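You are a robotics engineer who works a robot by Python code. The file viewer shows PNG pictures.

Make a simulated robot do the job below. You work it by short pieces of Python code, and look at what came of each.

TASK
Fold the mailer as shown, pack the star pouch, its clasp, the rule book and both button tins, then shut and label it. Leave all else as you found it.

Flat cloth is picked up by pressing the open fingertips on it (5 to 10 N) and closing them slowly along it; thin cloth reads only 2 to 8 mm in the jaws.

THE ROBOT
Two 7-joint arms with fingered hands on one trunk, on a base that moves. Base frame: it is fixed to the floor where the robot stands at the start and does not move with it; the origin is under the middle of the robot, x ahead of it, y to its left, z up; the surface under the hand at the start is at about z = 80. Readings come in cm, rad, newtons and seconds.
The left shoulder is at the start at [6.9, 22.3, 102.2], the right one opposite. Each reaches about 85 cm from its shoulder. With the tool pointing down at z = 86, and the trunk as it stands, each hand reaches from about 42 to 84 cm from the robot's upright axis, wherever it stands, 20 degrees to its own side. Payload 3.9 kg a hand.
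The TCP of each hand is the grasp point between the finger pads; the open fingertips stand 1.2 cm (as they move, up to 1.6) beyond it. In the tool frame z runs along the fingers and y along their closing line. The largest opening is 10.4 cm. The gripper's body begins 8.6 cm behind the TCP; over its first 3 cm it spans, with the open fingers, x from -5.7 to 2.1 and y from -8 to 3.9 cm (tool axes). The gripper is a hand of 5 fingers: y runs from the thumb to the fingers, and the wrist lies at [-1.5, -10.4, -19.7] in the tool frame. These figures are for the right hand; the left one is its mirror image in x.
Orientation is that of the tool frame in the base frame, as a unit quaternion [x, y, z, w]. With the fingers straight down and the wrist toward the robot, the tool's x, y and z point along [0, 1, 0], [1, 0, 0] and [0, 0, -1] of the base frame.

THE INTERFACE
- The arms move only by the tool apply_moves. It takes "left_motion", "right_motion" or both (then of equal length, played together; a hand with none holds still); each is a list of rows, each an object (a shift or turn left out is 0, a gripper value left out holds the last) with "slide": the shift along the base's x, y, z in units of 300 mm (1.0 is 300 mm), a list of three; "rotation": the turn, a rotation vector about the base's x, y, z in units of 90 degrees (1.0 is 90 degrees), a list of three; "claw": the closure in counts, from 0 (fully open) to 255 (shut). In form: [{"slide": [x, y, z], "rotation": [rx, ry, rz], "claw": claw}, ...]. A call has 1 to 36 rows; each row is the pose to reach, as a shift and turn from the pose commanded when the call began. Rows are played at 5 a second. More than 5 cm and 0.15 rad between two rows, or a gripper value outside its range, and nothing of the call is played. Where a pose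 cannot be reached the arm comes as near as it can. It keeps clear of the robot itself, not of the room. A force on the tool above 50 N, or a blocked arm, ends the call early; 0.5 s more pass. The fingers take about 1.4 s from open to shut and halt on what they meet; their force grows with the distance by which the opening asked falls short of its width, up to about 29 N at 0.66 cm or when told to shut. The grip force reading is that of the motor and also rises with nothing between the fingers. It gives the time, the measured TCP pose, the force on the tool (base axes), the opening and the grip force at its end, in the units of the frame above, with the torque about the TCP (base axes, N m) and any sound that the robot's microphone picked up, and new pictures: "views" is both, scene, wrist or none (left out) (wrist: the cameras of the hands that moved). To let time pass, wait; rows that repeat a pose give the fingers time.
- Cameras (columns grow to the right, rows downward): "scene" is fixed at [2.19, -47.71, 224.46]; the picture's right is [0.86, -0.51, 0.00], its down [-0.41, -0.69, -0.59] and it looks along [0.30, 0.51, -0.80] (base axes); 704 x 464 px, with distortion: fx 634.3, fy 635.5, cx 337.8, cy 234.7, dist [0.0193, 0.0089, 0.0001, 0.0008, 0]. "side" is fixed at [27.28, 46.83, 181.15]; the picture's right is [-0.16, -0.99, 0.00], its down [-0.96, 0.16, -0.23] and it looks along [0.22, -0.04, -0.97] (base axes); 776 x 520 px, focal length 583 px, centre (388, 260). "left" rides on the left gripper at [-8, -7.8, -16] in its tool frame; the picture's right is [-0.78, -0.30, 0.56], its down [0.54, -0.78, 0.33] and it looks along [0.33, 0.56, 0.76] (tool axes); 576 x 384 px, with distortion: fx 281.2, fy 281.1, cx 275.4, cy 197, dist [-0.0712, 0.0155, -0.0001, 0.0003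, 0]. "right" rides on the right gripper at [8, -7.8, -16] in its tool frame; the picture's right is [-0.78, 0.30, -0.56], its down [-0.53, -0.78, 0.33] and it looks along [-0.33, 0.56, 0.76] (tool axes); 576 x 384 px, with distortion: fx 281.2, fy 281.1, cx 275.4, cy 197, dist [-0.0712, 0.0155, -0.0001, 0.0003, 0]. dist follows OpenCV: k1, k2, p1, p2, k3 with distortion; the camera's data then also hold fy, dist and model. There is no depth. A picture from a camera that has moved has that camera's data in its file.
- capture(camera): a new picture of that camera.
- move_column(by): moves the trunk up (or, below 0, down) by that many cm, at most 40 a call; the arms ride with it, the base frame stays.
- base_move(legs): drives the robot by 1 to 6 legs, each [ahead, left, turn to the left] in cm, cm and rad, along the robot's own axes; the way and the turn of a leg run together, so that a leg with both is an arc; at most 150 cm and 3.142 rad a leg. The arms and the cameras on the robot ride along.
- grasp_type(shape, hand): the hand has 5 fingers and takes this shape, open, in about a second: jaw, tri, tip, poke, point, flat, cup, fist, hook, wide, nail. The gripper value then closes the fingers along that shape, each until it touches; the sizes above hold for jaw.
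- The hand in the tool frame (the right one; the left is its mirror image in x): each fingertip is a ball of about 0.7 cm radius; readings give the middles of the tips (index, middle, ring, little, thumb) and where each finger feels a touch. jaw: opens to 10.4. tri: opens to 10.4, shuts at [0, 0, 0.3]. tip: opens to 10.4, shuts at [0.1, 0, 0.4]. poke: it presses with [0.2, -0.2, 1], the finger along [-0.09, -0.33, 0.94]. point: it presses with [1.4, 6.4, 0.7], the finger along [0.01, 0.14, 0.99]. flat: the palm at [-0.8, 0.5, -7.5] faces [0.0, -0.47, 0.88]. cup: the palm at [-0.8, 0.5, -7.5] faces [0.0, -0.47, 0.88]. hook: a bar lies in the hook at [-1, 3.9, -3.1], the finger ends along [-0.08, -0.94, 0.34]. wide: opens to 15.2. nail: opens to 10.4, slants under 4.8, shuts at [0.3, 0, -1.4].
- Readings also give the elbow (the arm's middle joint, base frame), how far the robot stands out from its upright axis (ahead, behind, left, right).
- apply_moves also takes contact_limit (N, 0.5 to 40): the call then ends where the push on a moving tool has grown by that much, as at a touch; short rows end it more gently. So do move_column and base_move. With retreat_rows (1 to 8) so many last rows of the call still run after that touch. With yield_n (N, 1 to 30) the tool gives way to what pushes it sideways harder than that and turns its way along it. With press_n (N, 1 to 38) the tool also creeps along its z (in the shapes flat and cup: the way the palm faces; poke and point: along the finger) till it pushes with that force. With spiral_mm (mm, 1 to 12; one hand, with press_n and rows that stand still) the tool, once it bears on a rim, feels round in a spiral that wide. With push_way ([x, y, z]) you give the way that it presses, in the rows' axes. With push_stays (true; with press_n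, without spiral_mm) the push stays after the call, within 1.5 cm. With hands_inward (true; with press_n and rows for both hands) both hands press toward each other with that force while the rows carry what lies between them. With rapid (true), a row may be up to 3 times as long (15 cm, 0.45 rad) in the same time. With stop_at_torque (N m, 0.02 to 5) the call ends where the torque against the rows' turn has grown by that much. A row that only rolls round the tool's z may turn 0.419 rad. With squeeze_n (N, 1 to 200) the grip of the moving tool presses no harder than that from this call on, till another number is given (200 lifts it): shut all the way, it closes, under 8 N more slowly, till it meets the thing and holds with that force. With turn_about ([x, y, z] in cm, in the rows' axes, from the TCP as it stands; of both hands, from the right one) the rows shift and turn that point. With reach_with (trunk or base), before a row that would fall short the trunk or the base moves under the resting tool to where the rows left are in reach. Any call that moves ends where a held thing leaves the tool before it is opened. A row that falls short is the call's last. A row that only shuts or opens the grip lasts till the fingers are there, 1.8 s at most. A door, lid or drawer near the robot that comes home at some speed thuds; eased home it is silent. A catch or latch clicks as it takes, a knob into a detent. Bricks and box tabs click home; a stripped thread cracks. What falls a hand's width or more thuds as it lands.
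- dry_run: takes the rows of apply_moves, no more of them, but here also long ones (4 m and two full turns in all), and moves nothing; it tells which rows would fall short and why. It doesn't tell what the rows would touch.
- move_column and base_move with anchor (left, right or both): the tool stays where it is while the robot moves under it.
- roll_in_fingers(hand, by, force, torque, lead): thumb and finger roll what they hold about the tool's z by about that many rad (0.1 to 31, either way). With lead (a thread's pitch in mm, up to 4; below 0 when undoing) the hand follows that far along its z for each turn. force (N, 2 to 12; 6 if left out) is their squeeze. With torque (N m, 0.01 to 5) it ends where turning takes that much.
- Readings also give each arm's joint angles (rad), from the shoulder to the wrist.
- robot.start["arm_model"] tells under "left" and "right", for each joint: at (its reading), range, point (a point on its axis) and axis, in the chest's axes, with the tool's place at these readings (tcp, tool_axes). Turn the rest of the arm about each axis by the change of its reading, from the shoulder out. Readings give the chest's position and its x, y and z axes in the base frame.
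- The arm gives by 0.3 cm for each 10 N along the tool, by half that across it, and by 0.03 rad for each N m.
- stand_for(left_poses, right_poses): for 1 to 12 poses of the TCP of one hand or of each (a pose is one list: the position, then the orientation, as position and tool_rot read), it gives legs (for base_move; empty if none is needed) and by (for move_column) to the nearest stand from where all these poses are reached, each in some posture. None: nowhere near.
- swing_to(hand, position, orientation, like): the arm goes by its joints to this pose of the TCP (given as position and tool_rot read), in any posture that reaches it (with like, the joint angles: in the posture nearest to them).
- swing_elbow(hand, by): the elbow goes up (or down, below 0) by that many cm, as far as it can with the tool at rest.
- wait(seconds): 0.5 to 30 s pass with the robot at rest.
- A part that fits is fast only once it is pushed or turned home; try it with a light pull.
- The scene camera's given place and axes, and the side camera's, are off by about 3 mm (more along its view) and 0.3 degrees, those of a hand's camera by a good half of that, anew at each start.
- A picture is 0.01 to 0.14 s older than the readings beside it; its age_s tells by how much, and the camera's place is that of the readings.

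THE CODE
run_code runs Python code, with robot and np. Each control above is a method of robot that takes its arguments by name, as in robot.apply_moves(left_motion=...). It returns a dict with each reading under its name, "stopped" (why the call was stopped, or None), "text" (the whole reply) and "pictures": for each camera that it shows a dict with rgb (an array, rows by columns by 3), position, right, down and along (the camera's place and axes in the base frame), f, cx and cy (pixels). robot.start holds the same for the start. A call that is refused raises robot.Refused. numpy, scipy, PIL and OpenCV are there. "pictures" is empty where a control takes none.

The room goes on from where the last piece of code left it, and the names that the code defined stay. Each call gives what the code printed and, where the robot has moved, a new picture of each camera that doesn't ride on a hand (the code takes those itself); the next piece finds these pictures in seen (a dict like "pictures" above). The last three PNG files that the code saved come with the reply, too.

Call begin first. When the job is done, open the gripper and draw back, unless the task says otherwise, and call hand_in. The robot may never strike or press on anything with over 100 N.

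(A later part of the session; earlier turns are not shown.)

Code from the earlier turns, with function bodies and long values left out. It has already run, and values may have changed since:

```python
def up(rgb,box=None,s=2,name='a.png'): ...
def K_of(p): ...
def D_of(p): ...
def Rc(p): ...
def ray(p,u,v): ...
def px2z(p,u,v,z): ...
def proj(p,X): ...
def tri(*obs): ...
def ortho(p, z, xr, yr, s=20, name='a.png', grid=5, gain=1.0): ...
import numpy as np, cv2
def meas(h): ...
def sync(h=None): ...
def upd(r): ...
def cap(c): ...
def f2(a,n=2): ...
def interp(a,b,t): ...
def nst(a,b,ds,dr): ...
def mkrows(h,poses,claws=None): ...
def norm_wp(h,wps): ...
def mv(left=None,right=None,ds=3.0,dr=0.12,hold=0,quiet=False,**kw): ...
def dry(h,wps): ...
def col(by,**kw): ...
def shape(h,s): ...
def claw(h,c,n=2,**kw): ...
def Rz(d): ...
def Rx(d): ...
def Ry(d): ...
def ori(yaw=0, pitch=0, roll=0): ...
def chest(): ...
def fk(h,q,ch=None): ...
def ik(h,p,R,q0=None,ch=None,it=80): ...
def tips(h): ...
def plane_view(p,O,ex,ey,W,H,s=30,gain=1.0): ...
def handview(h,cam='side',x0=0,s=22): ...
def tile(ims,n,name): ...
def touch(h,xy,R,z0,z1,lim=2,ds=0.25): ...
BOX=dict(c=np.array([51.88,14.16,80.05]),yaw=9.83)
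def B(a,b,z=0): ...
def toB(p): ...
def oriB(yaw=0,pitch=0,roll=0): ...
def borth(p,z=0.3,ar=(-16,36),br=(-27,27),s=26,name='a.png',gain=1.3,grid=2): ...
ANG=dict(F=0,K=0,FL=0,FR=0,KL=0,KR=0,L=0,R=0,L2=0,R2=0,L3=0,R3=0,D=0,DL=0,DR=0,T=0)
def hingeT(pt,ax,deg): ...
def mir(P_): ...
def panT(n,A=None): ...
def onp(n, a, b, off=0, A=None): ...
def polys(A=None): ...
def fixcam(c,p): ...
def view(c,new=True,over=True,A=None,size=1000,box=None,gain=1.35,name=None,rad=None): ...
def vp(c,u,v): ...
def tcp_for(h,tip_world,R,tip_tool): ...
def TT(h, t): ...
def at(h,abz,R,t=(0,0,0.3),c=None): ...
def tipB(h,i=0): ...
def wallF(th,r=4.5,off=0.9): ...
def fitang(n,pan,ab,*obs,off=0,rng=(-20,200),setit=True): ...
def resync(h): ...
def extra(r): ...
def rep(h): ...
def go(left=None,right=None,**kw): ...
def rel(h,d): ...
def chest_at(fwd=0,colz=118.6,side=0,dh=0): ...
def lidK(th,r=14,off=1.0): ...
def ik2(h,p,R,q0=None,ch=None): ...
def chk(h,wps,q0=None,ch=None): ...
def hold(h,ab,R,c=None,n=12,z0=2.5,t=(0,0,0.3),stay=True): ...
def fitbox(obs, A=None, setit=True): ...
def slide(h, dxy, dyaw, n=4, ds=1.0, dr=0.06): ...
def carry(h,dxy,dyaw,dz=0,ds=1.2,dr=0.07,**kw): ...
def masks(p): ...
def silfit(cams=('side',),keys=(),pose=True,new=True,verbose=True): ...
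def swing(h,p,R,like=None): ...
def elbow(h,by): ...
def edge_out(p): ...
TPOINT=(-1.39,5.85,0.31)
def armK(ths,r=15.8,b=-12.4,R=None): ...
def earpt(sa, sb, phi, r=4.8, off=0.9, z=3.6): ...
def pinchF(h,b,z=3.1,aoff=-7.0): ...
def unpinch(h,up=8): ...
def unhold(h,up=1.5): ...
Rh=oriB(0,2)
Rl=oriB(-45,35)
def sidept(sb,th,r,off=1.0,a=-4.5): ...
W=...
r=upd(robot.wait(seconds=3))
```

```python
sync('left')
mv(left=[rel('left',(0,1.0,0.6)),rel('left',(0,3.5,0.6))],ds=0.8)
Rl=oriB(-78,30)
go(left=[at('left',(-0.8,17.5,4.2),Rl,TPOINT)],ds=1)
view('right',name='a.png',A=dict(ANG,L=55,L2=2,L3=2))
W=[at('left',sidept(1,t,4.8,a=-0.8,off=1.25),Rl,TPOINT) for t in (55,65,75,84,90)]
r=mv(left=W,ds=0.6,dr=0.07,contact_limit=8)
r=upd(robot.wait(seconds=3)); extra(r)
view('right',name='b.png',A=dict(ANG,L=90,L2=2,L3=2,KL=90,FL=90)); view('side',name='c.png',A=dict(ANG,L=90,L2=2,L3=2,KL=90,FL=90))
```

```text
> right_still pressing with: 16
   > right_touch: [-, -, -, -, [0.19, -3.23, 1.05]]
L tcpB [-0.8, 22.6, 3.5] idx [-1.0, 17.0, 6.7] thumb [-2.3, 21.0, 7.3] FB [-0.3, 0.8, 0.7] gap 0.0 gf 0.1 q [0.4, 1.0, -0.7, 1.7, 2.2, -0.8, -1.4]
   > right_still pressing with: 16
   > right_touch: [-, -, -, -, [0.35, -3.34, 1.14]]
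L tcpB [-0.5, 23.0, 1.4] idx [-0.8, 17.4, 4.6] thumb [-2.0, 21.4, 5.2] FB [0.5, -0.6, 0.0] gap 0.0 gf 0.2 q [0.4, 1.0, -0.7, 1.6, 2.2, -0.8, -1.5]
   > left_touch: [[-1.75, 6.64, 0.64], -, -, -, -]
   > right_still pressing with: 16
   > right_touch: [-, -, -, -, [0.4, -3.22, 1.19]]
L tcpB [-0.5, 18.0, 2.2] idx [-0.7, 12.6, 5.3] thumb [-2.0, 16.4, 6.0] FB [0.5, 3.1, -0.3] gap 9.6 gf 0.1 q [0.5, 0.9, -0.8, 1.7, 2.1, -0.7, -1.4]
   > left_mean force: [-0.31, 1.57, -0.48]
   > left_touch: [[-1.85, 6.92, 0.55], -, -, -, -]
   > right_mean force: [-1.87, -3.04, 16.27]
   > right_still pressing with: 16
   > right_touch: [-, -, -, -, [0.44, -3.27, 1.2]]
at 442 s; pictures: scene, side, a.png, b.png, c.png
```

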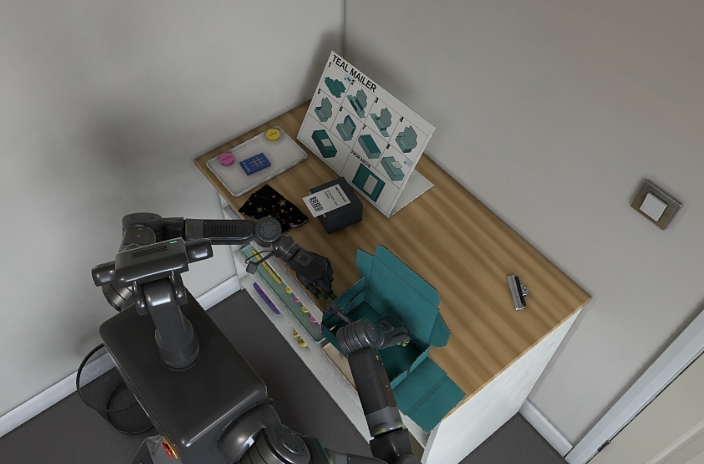

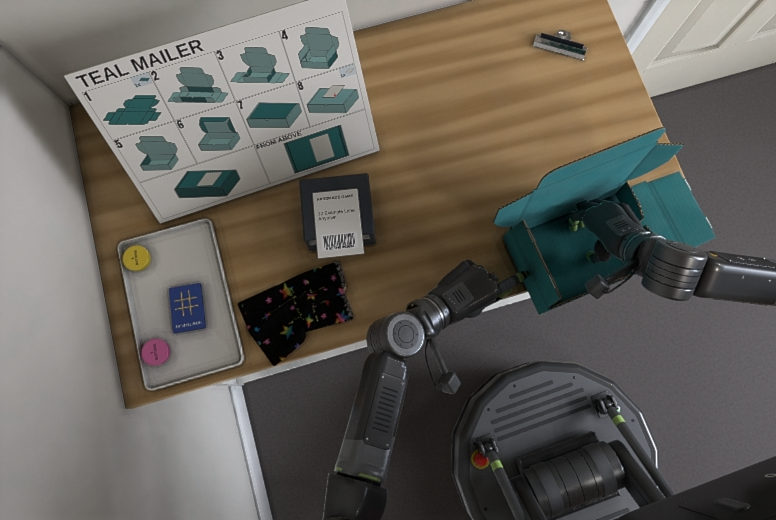

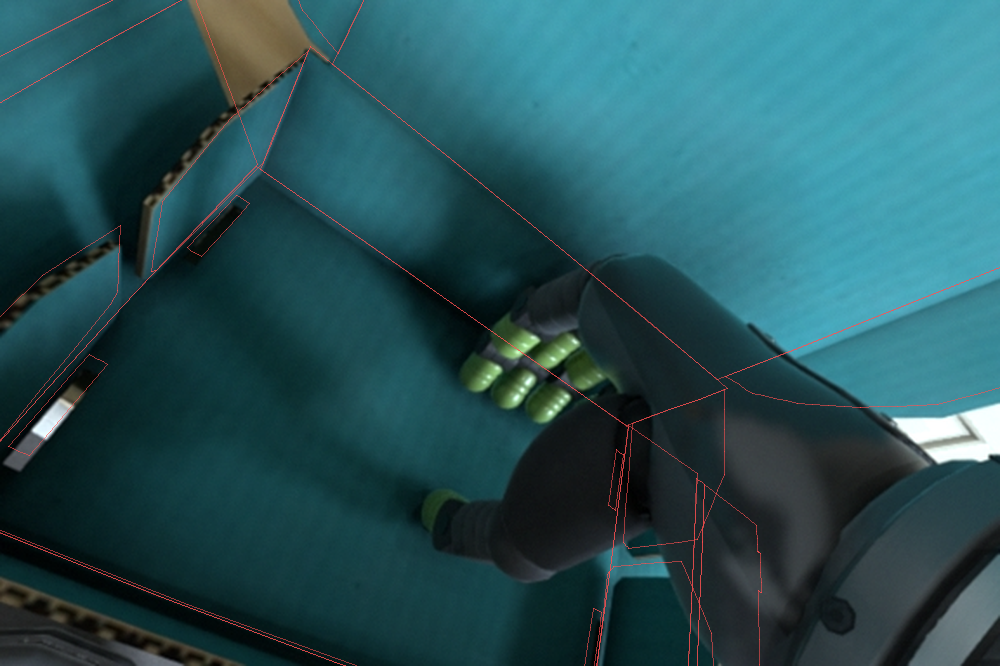

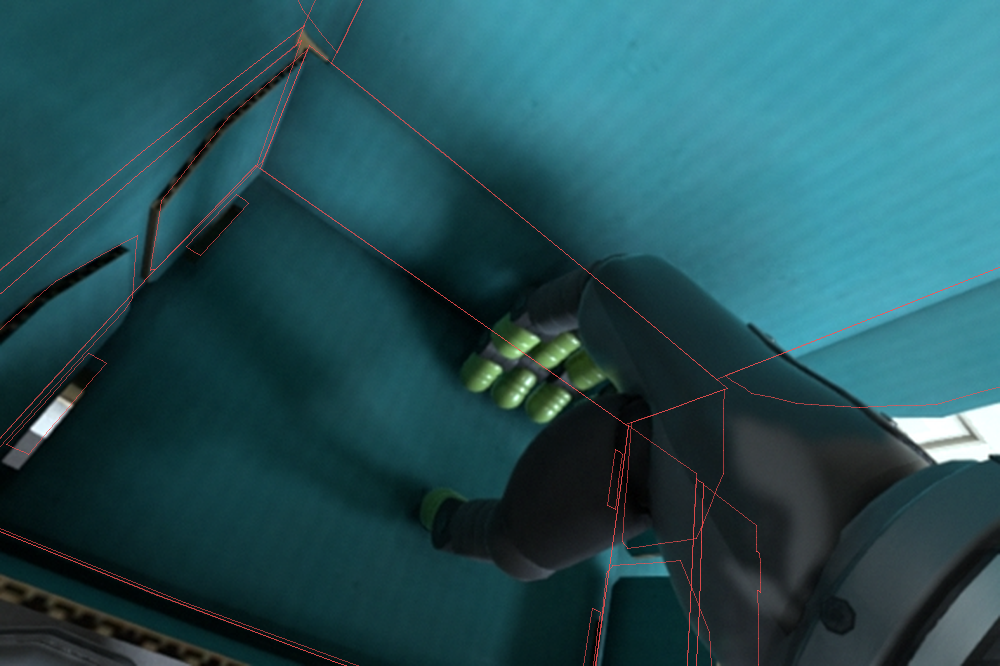

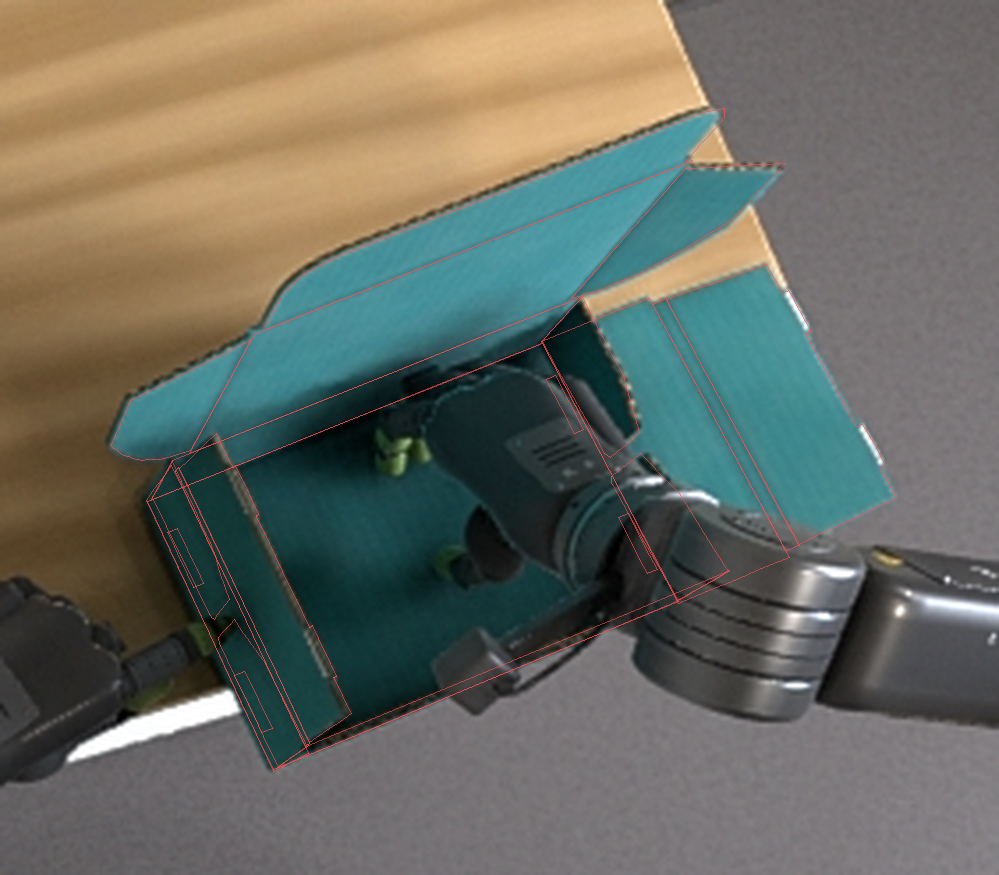

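```python
unhold('right',1.0)
go(left=[at('left',(1.0,13.6,4.2),Rl,TPOINT)],ds=1,quiet=True)
go(left=[at('left',(1.6,8.5,4.2),Rl,TPOINT)],ds=0.6)
go(left=[rel('left',(0,3,-0.3)),rel('left',(0,8,-0.3)),rel('left',(-1,14,6))],ds=1.5)
BOX['c']=B(0,-3.8,0); ANG.update(L=58,L2=2,L3=2,KL=87,FL=87)
silfit(('side',),('L','K'))
print(edge_out(B(0,0)),edge_out(B(-3,-22)),edge_out(B(-6,-22)))
view('side',new=False,name='a.png');view('left',name='b.png')
```

```text
!! right off by 0.92 0.011
L tcpB [1.6, 13.9, 1.6] idx [1.5, 8.2, 4.7] thumb [0.2, 12.3, 5.4] FB [-0.7, -0.7, 0.2] gap 0.0 gf 0.0 q [0.6, 0.8, -0.9, 1.6, 2.0, -0.7, -1.3]
L tcpB [0.9, 27.9, 7.7] idx [0.7, 22.2, 10.8] thumb [-0.6, 26.3, 11.5] FB [0.2, -0.9, 0.3] gap 0.0 gf 0.0 q [0.5, 1.1, -0.7, 1.6, 2.3, -0.9, -1.4]
fit c [48.49, 3.79, 80.05] yaw 14.7 {'L': 64.2, 'K': 87.3} moved [1.13, -1.83, 0.0] 1.7
(-17.9, -5.0) (4.3, -4.9) (4.7, -1.9)
at 450 s; pictures: scene, side, a.png, b.png
```

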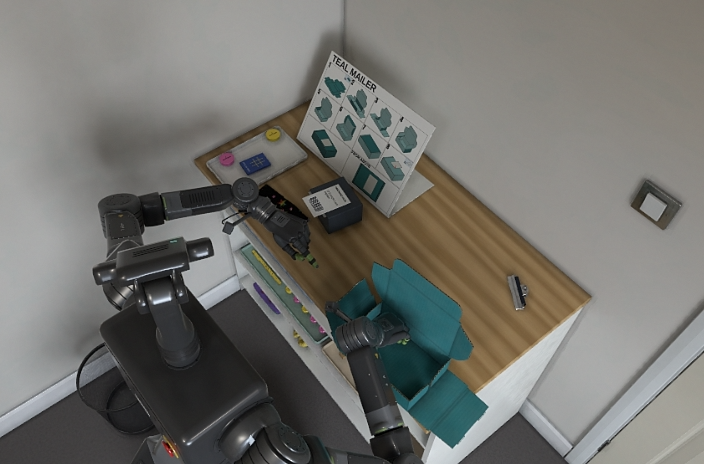

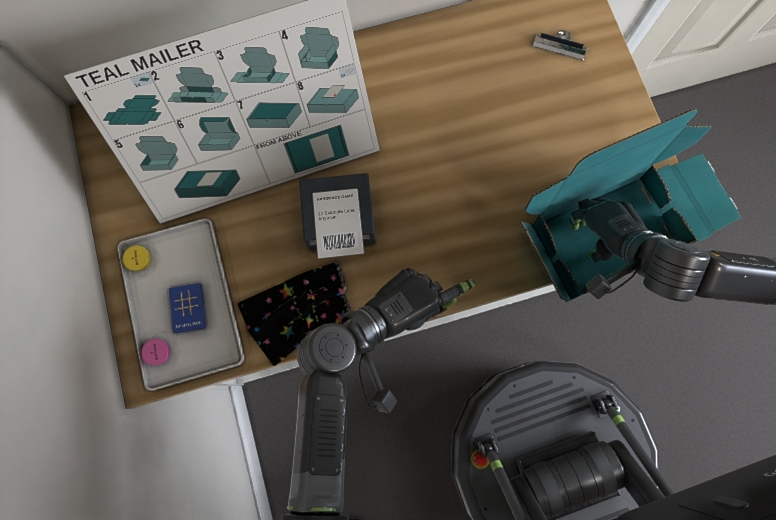

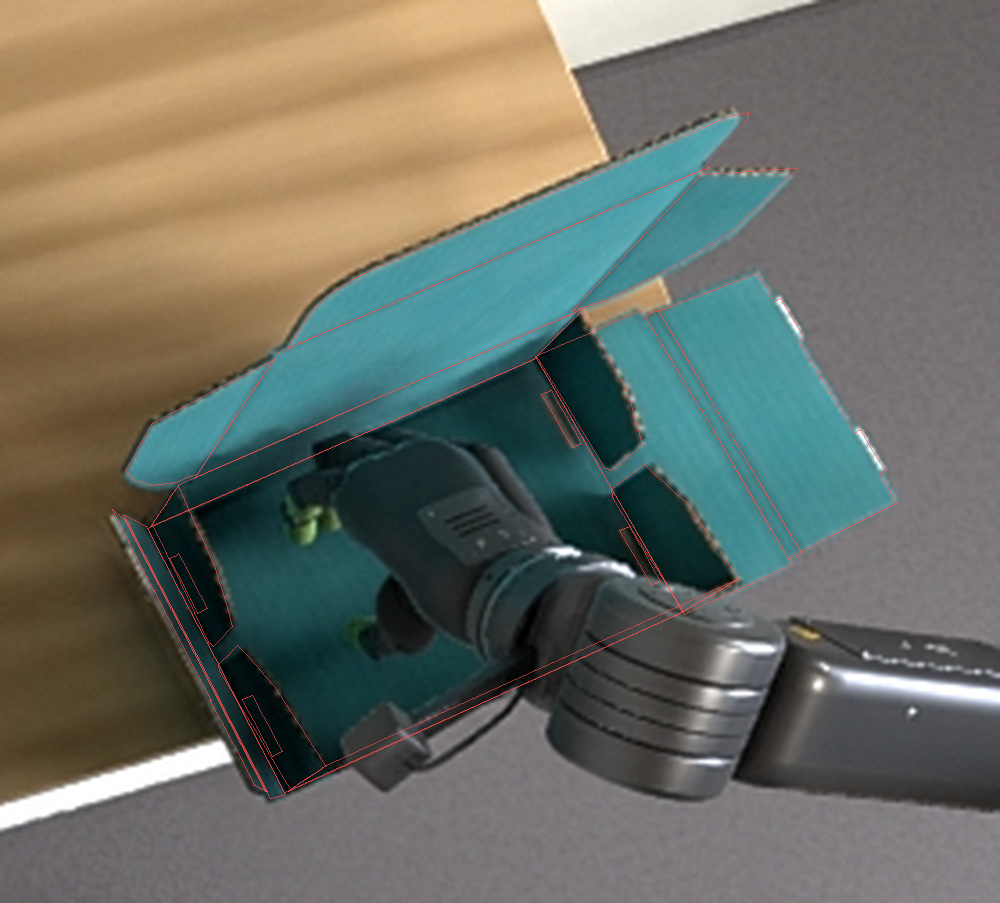

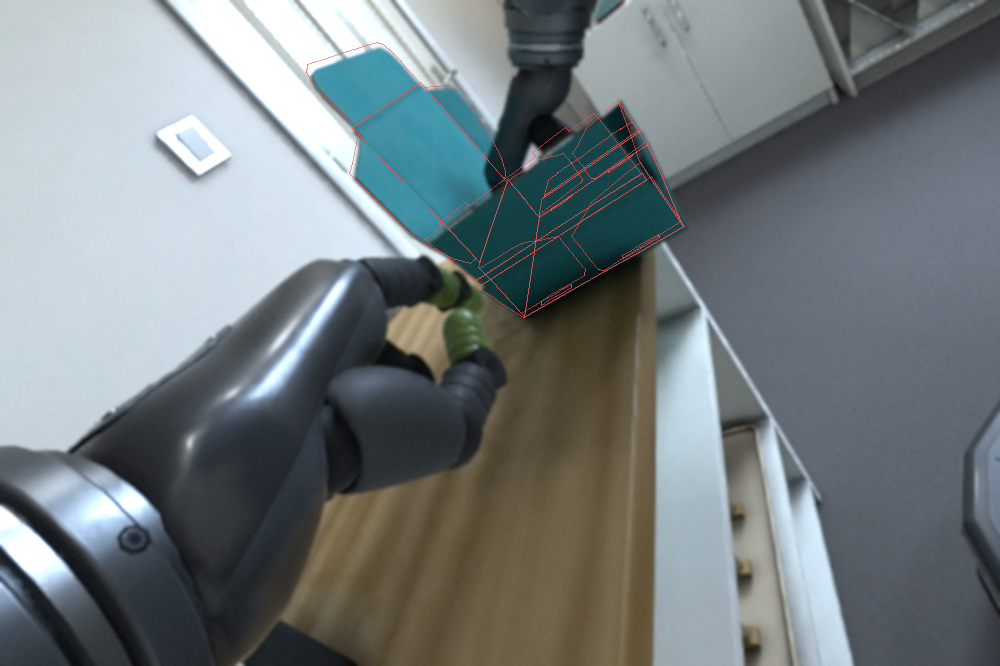

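```python
go(right=[rel('right',(-1.5,0,6)),at('right',(-4,0,18),oriB(5,2)),at('right',(-5,-28,16),oriB(25,10),c=0)],ds=3.5)
shape('right','point')
go(left=[at('left',(-3,26,20),oriB(-40,15),TPOINT)],ds=3.5,quiet=True)
shape('left','jaw')
p,R,_=at('left',(-3,16,21),oriB(0,2))
q,e,a=ik('left',p,R,[0.9,0.7,-0.9,2.0,0.6,-1.6,0.8]); print(q,e,a)
swing('left',p,R,q)
Rh=oriB(0,2)
go(left=[at('left',(-0.5,1.5,17),Rh,c=150),at('left',(0.8,1.5,4),Rh)],ds=3,quiet=True)
hold('left',(1.0,1.5),Rh,n=16,z0=2.0)
Rl=oriB(60,35)
W=[at('right',(-6,-29,7),Rl,TPOINT),at('right',(-6,-28.5,-2.8),Rl,TPOINT),at('right',(-3,-21.7,-2.8),Rl,TPOINT)]
chk('right',W)
go(right=W[:2],ds=2.5)
view('left',name='a.png');view('right',name='b.png')
```

```text
R tcpB [-5.4, -28.1, 16.3] idx [-0.5, -25.1, 16.9] thumb [-10.7, -30.6, 15.1] FB [-1.1, -0.1, -0.4] gap 10.31 gf 0.0 q [0.3, 1.7, -0.6, 2.0, 1.9, -0.5, -0.4]
[ 1.31419843  0.45051812 -1.2108261   2.23040161  0.7742427  -1.9755496
  1.53074034] 0.0001669032373871582 4.28871631205192e-06
L tcpB [-3.0, 16.0, 21.3] idx [2.8, 15.4, 21.2] thumb [-9.0, 15.9, 20.9] FB [-0.0, -0.9, -0.4] gap 10.37 gf 0.0 q [1.5, 0.5, -1.4, 2.2, 0.9, -1.9, 1.7]
   > left_touch: [-, -, -, -, [-0.45, -3.39, 1.18]]
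   > stopped in row 5 (left hand): the force on the tool changed by as much as was asked; the commanded pose now lies on the row's line, as far along as the tool got
   > left_mean force: [-0.45, 0.52, 13.5]
   > left_still pressing with: 16
   > left_touch: [-, -, -, -, [-0.3, -3.34, 1.22]]
   > right_mean force: [-0.22, -0.08, 0.18]
L tcpB [0.9, 1.4, 1.7] idx [3.8, 0.8, 1.3] thumb [-1.9, 1.5, 1.3] FB [0.1, 1.5, 16.8] gap 4.37 gf 0.1 q [1.3, 0.0, -1.8, 1.6, 0.6, -1.5, 1.8]
r [-7.3, -34.0, 3.9] err 0.0 0.0 q [0.4, 1.2, -0.7, 1.0, 2.7, -1.3, -2.0] elb [19.0, -45.0, 107.0] wr [-16.0, -52.0, 14.0]
r [-7.3, -33.5, -5.9] err 0.0 0.0 q [0.5, 0.9, -0.7, 0.6, 2.6, -1.5, -2.1] elb [23.0, -40.0, 101.0] wr [-16.0, -51.0, 4.0]
r [-4.3, -26.7, -5.9] err 0.0 0.0 q [0.4, 1.0, -0.7, 0.9, 2.6, -1.2, -2.0] elb [22.0, -40.0, 100.0] wr [-13.0, -45.0, 4.0]
   > left_still pressing with: 16
   > left_touch: [-, -, -, -, [-0.38, -3.28, 1.21]]
R tcpB [-7.5, -33.6, -5.6] idx [-6.2, -28.4, -2.0] thumb [-8.6, -31.9, -1.7] FB [0.0, 0.1, -0.7] gap 9.61 gf 0.1 q [0.4, 0.9, -0.4, 0.7, 2.3, -1.5, -2.1]
at 472 s; pictures: scene, side, a.png, b.png
```

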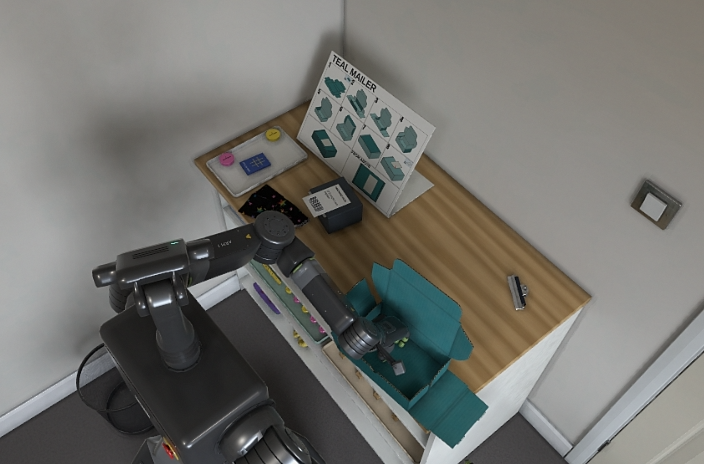

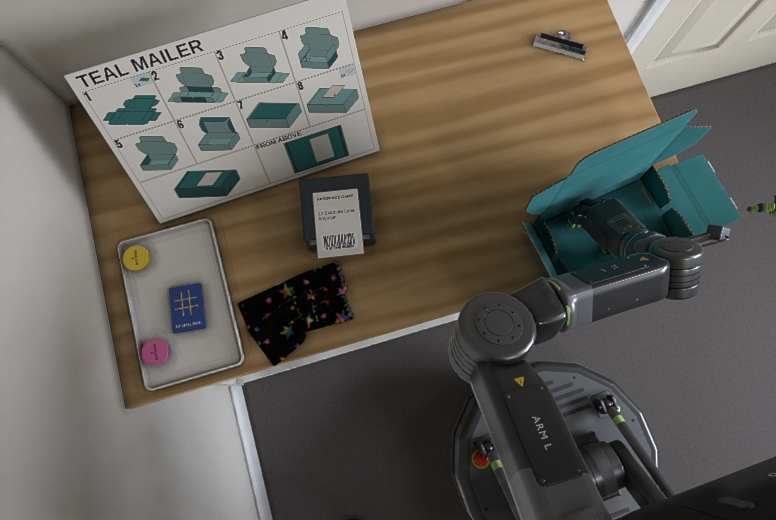

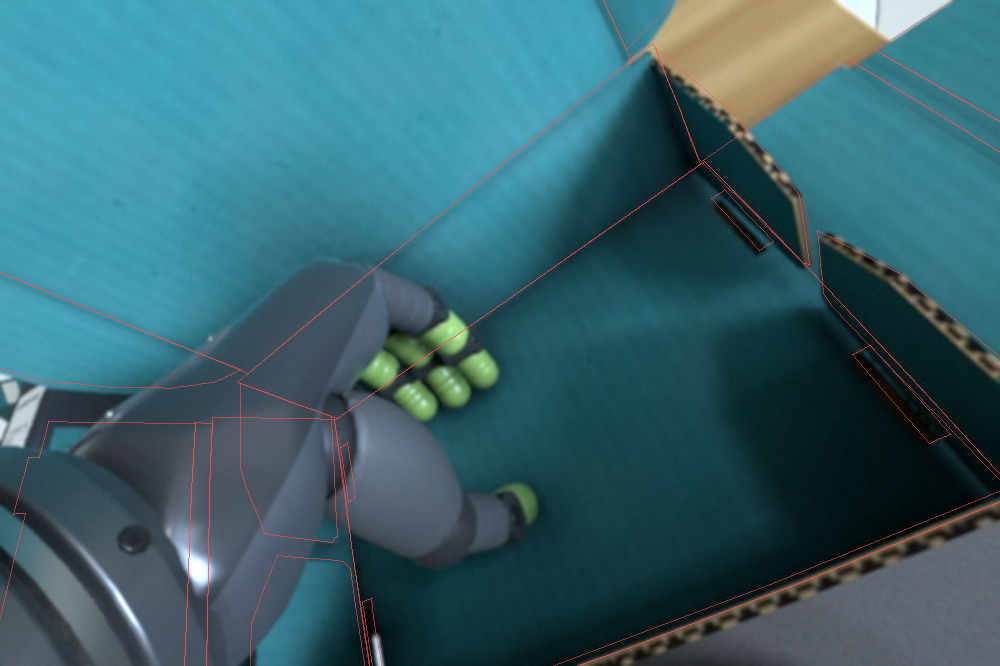

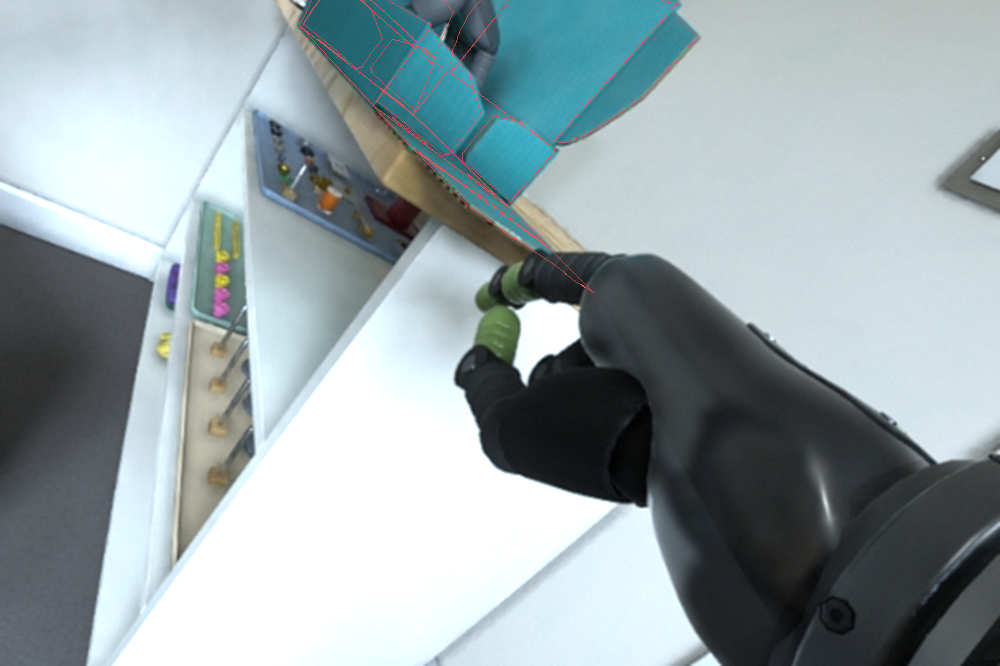

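```python
go(right=W[2:],ds=1.5,quiet=True)
W=[at('right',sidept(-1,t,r,a=a,off=o),oriB(yw,pt),TPOINT) for t,r,a,yw,pt,o in [(0,10.3,-3,60,35,1),(12,10,-3,60,35,1),(25,9.4,-2.8,62,35,1),(38,9,-2.4,65,33,1.1),(50,8.8,-2,68,30,1.2),(62,8.8,-1.6,70,30,1.25),(75,8.8,-1.5,70,30,1.25),(87,8.8,-1.5,70,30,1.25),(96,8.8,-1.5,70,30,1.25)]]
r=mv(right=W[:5],ds=0.8,dr=0.07)
r=mv(right=W[5:],ds=0.8,dr=0.07,contact_limit=7)
r=upd(robot.wait(seconds=3)); extra(r)
A=dict(ANG,R=90,R2=10,R3=10)
view('left',name='a.png',A=A); view('side',name='b.png',A=A); view('right',name='c.png',A=A)
```

```text
> left_still pressing with: 16
   > left_touch: [-, -, -, -, [-0.39, -3.31, 1.23]]
   > right_touch: [[1.86, 6.91, -0.28], -, -, -, -]
R tcpB [-2.8, -23.0, 3.3] idx [-2.1, -17.4, 6.5] thumb [-3.9, -21.1, 7.2] FB [-0.9, -1.5, -1.3] gap 0.0 gf 0.0 q [0.4, 1.0, -0.4, 1.3, 2.3, -1.2, -1.6]
   > left_still pressing with: 16
   > left_touch: [-, -, -, -, [-0.42, -3.23, 1.21]]
   > right_touch: [[1.87, 6.69, 0.58], -, -, -, -]
R tcpB [-1.8, -17.0, 6.0] idx [-1.3, -11.5, 9.1] thumb [-3.1, -15.2, 9.9] FB [-0.3, -2.4, -0.5] gap 9.59 gf 0.1 q [0.4, 1.0, -0.5, 1.5, 2.2, -1.1, -1.5]
   > left_mean force: [-1.85, 2.82, 15.72]
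   > left_still pressing with: 16
   > left_touch: [-, -, -, -, [-0.39, -3.32, 1.19]]
   > right_mean force: [0.25, -2.72, 0.18]
   > right_touch: [[1.8, 6.86, 0.43], -, -, -, -]
at 484 s; pictures: scene, side, a.png, b.png, c.png
```

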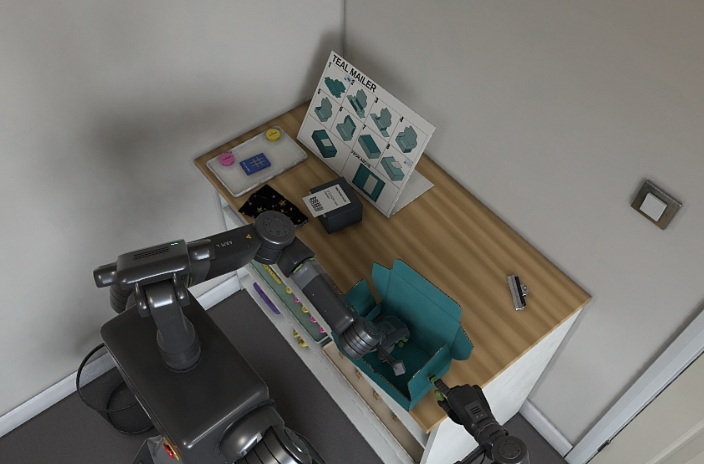

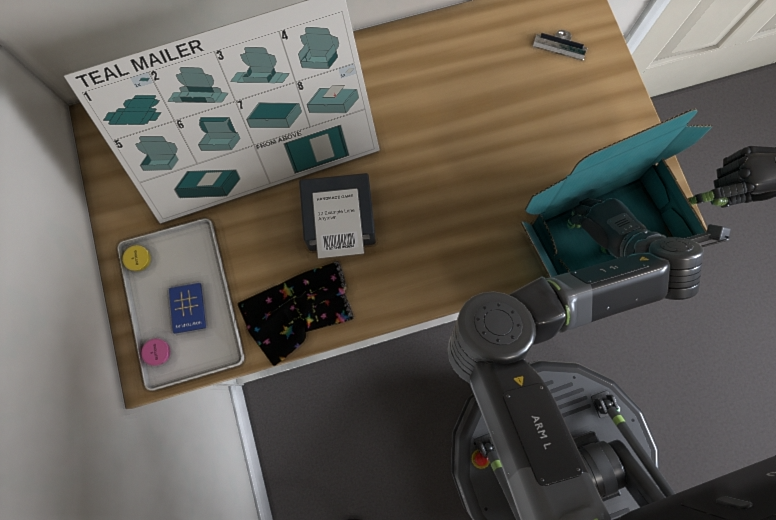

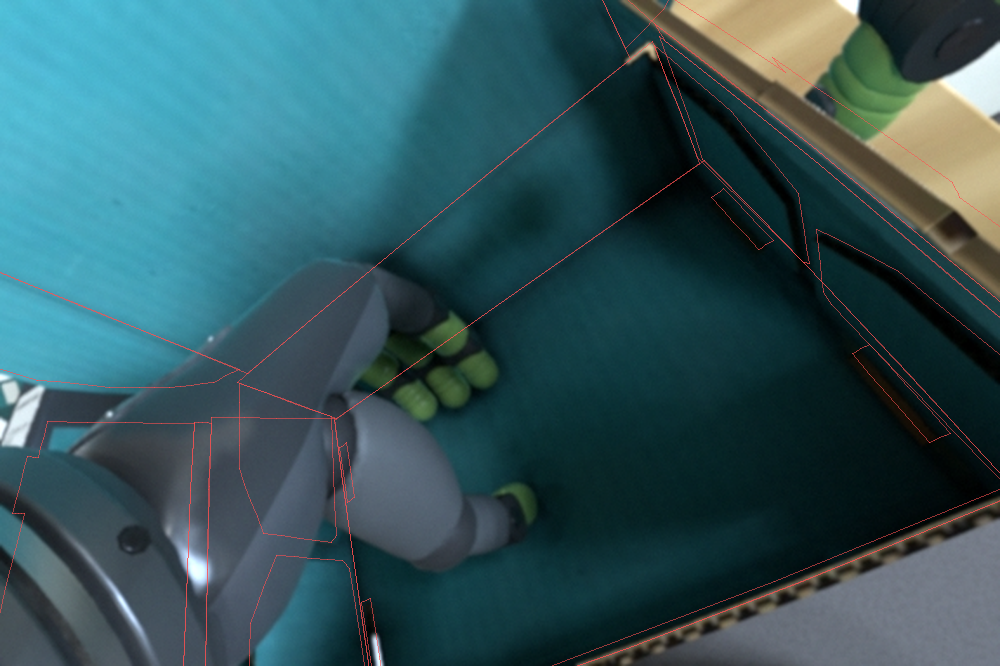

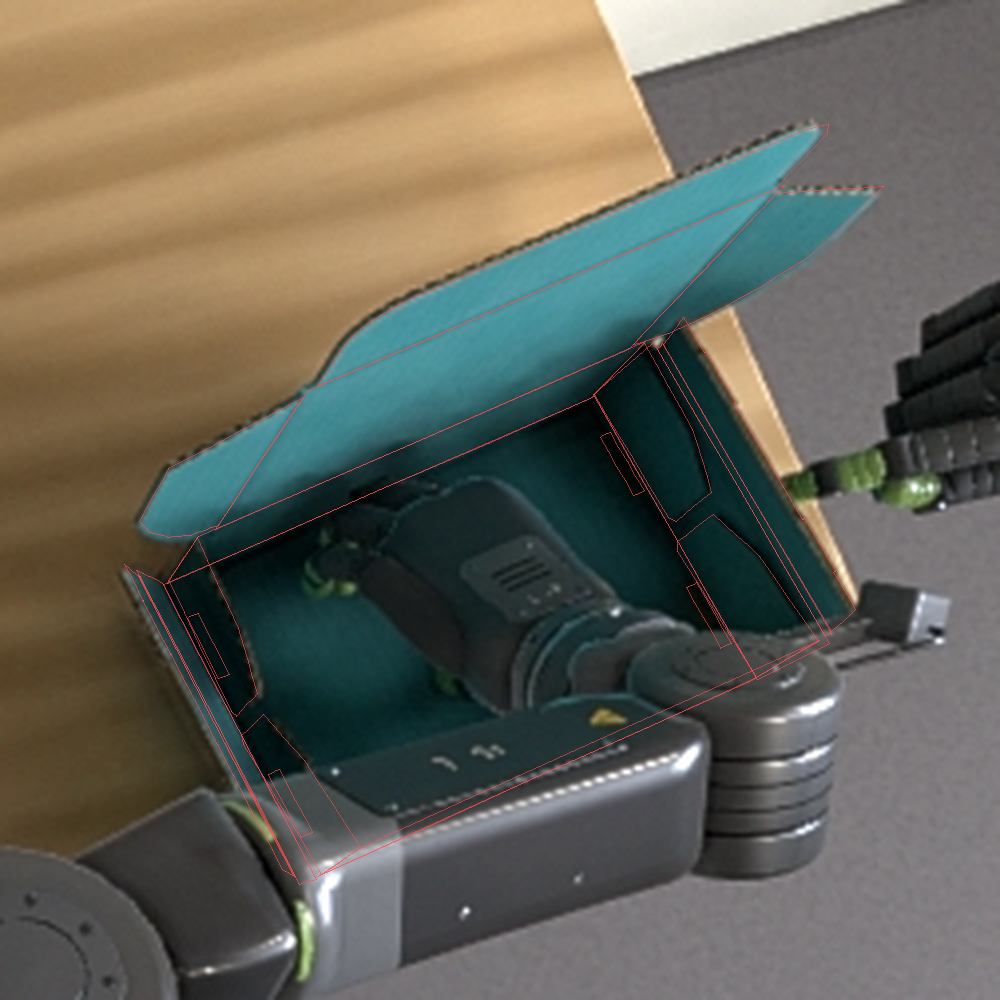

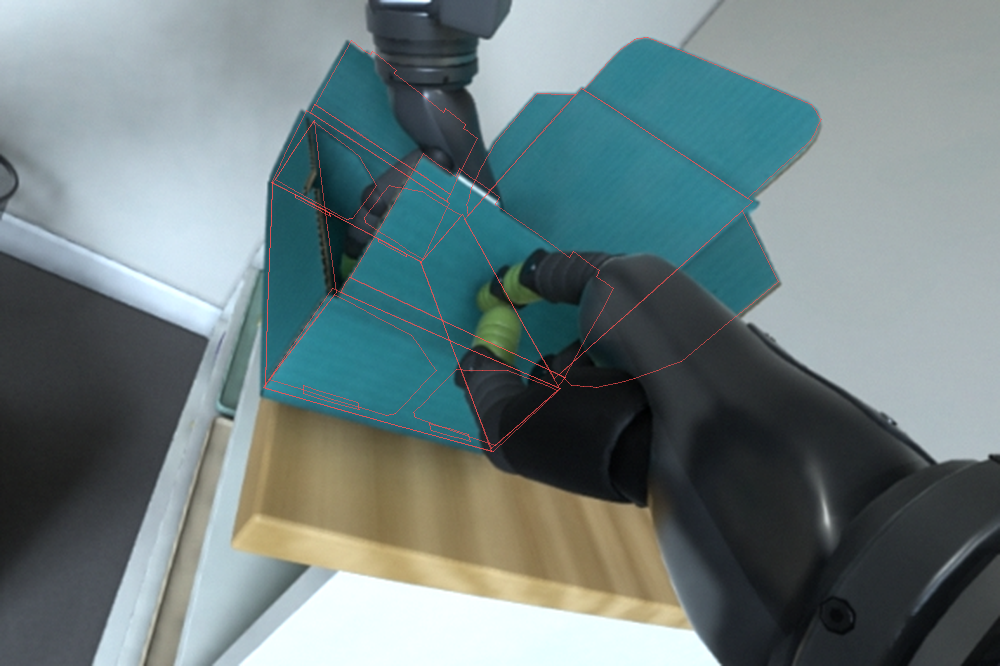

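```python
mv(right=[at('right',(-1.5,-15,8.4),oriB(70,30),TPOINT),at('right',(-2,-21,9),oriB(75,25),TPOINT),at('right',(-2,-23,12),oriB(85,20),TPOINT)],ds=1.8,quiet=True)
shape('right','jaw')
unhold('left',1.0)
hold('left',(1.0,4.0),oriB(0,2),n=16,z0=1.8)
ANG.update(R=64,R2=3,R3=3)
def jawt(c): return (0.3,0.72+10.4*(1-c/255)/2,0.35)
def rollwp(h,sb,b,z,pt,c,a=-0.9): return at(h,(a,sb*b,z),oriB(-90*sb,pt),jawt(c),c)
def rollAB(h,sb,c=85):
    W=[]
    for t in (55,65,75,85):
        _,b,z=sidept(1,t,10.2,off=1.1); W.append(rollwp(h,sb,b,z,20,c))
    for ps,pt in [(0,20),(15,18),(30,15),(45,12),(60,8),(75,4),(90,0)]:
        t=np.radians(ps); W.append(rollwp(h,sb,10.85-4*np.sin(t)+1.45*np.cos(t),6.6+4*np.cos(t)+1.0*np.sin(t),pt,c))
    return W
W=rollAB('right',-1)
chk('right',[W[0],W[4],W[-1],rollwp('right',-1,9.5,3,0,220)])
go(right=[rollwp('right',-1,22,10,20,85),W[0]],ds=2,hold=1)
view('right',name='a.png')
r=mv(right=W[1:8],ds=0.8,dr=0.06,contact_limit=10)
A=dict(ANG,R=90,R2=30,R3=15)
view('left',name='b.png',A=A); view('right',name='c.png',A=A)
```

```text
> left_still pressing with: 16
   > left_touch: [-, -, -, -, [-0.43, -3.31, 1.18]]
  !! left off by 0.95 0.012
   > left_touch: [-, -, -, -, [-0.47, -3.32, 1.22]]
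   > stopped in row 4 (left hand): the force on the tool changed by as much as was asked; the commanded pose now lies on the row's line, as far along as the tool got
   > left_mean force: [-1.1, -0.24, 13.4]
   > left_still pressing with: 16
   > left_touch: [-, -, -, -, [-0.28, -3.32, 1.14]]
   > right_mean force: [0.13, 0.19, -0.19]
L tcpB [1.2, 3.9, 1.5] idx [4.0, 3.2, 1.2] thumb [-1.9, 4.0, 1.1] FB [-1.1, 0.5, 17.1] gap 4.34 gf 0.0 q [1.3, 0.1, -1.8, 1.6, 0.6, -1.5, 1.8]
r [-1.2, -22.0, 6.8] err 0.0 0.0 q [0.8, 0.9, -0.6, 1.1, 2.0, -1.6, -1.6] elb [29.0, -38.0, 103.0] wr [0.0, -39.0, 22.0]
r [-1.2, -16.4, 9.5] err 0.0 0.0 q [0.8, 0.9, -0.7, 1.4, 2.0, -1.5, -1.4] elb [28.0, -38.0, 103.0] wr [0.0, -33.0, 24.0]
r [-1.2, -11.0, 7.9] err 0.0 0.0 q [0.9, 0.8, -0.8, 1.6, 1.7, -1.4, -1.1] elb [31.0, -36.0, 104.0] wr [0.0, -21.0, 28.0]
r [-1.2, -10.9, 3.3] err 0.0 0.0 q [0.8, 0.8, -0.9, 1.6, 1.6, -1.3, -1.2] elb [30.0, -35.0, 103.0] wr [0.0, -21.0, 23.0]
   > left_still pressing with: 16
   > left_touch: [-, -, -, -, [-0.43, -3.28, 1.25]]
R tcpB [-1.3, -21.9, 7.0] idx [-1.9, -17.9, 8.0] thumb [-1.3, -25.8, 5.3] FB [-0.0, -0.4, 0.4] gap 6.82 gf 0.1 q [0.8, 0.9, -0.6, 1.1, 2.0, -1.6, -1.6]
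   > left_still pressing with: 16
   > left_touch: [-, -, -, -, [-0.46, -3.38, 1.24]]
   > right_touch: [[1.01, 4.21, 1.13], [-1.1, 4.74, 0.92], -, -, -]
R tcpB [-1.2, -13.1, 9.7] idx [-1.8, -9.1, 10.2] thumb [-1.2, -17.3, 8.6] FB [0.3, -3.1, 1.1] gap 6.63 gf 0.0 q [0.8, 0.9, -0.7, 1.5, 1.9, -1.4, -1.3]
at 497 s; pictures: scene, side, a.png, b.png, c.png
```

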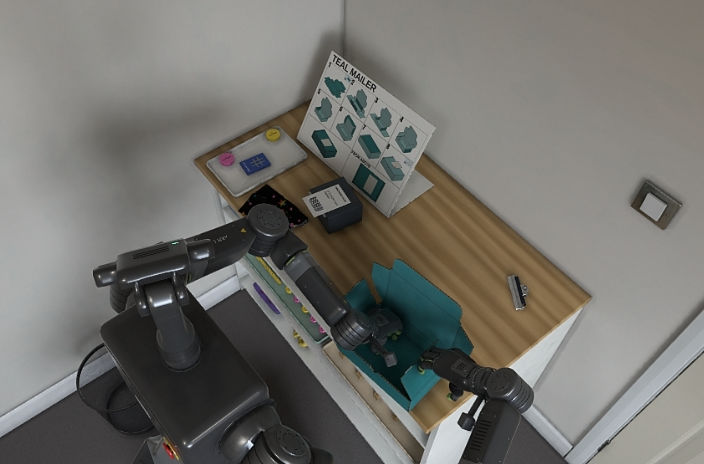

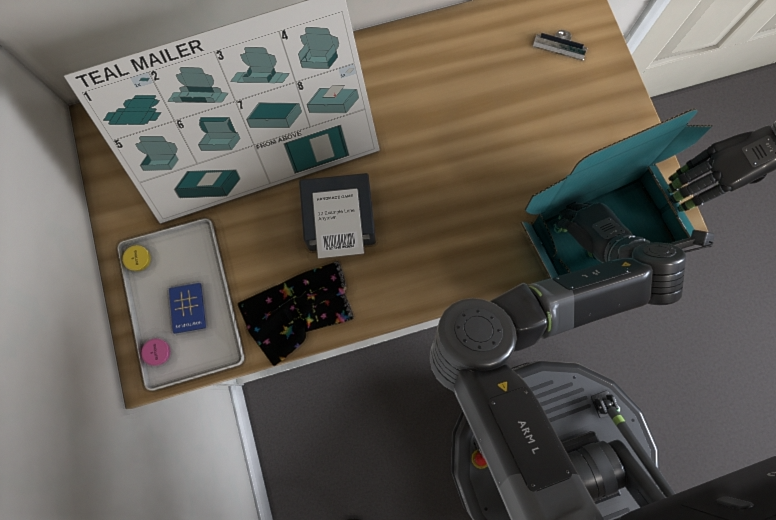

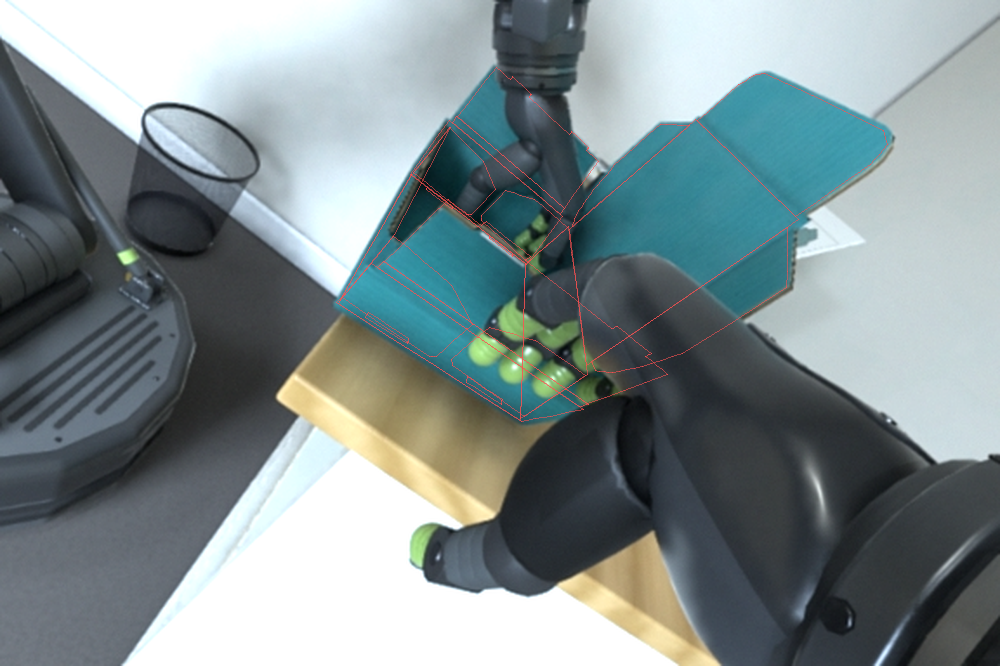

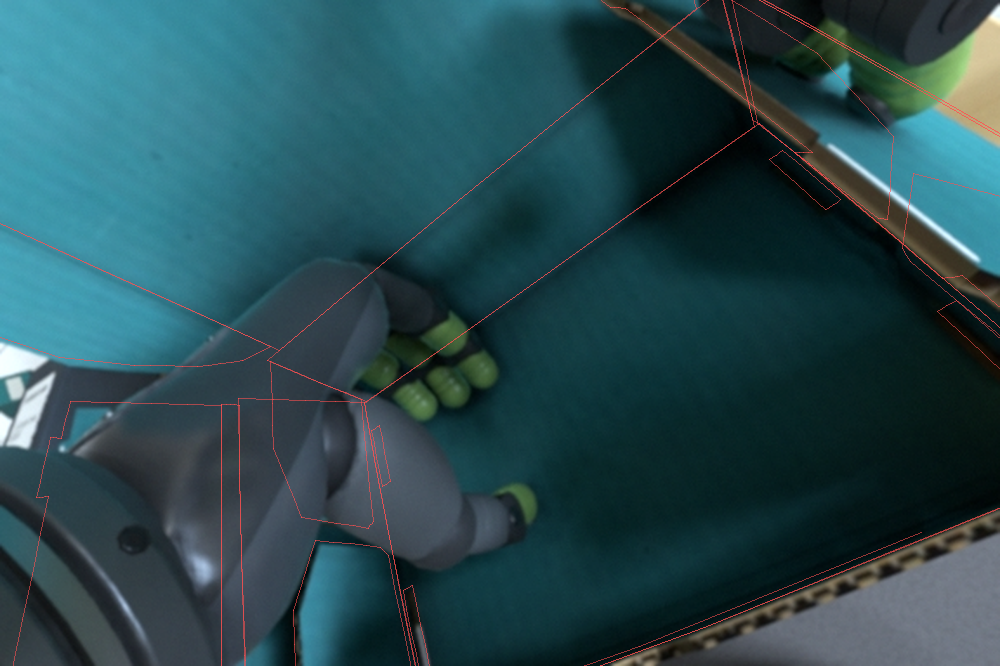

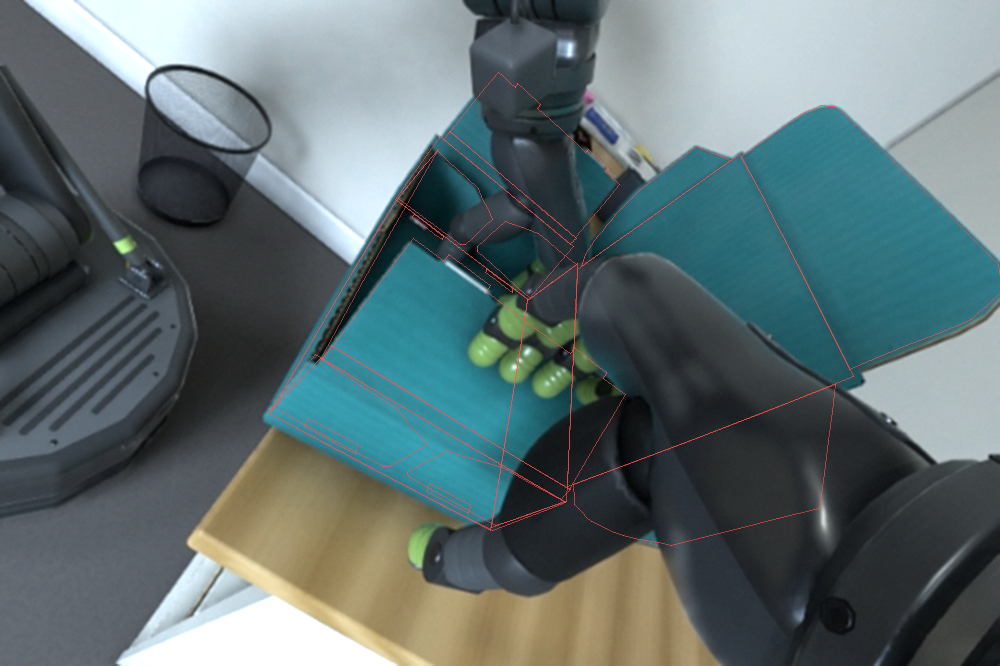

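```python
r=mv(right=W[8:],ds=0.8,dr=0.06,contact_limit=10)
A=dict(ANG,R=90,R2=60,R3=30)
view('right',name='a.png',A=A)
if not r['stopped']:
    r=mv(right=[rollwp('right',-1,6.85,6.6,0,85),rollwp('right',-1,6.9,5.6,0,110),rollwp('right',-1,7.0,5.0,0,150),rollwp('right',-1,7.1,4.6,0,165)],ds=0.5,contact_limit=12)
    A=dict(ANG,R=90,R2=85,R3=45)
    view('right',name='b.png',A=A); view('left',name='c.png',A=A,gain=2)
```

```text
> left_still pressing with: 16
   > left_touch: [-, -, -, -, [-0.42, -3.3, 1.17]]
   > right_touch: [[0.97, 4.64, 1.04], [-0.66, 4.0, 1.21], -, -, -]
R tcpB [-1.2, -10.9, 8.2] idx [-1.9, -6.5, 7.7] thumb [-1.2, -15.2, 7.9] FB [0.2, 0.4, 2.3] gap 6.79 gf 0.1 q [0.9, 0.8, -0.8, 1.6, 1.7, -1.4, -1.1]
   > left_still pressing with: 16
   > left_touch: [-, -, -, -, [-0.35, -3.32, 1.05]]
   > right_touch: [[0.94, 1.95, 1.07], -, -, -, [0.08, -1.02, 0.17]]
   > stopped in row 8 (right hand): the force on the tool changed by as much as was asked; the commanded pose now lies on the row's line, as far along as the tool got
R tcpB [-1.1, -10.4, 6.0] idx [-1.7, -8.4, 5.7] thumb [-1.2, -12.1, 5.9] FB [0.4, -0.1, 2.7] gap 3.04 gf 4.8 q [0.8, 0.8, -0.8, 1.6, 1.6, -1.4, -1.1]
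at 501 s; pictures: scene, side, a.png, b.png, c.png
```

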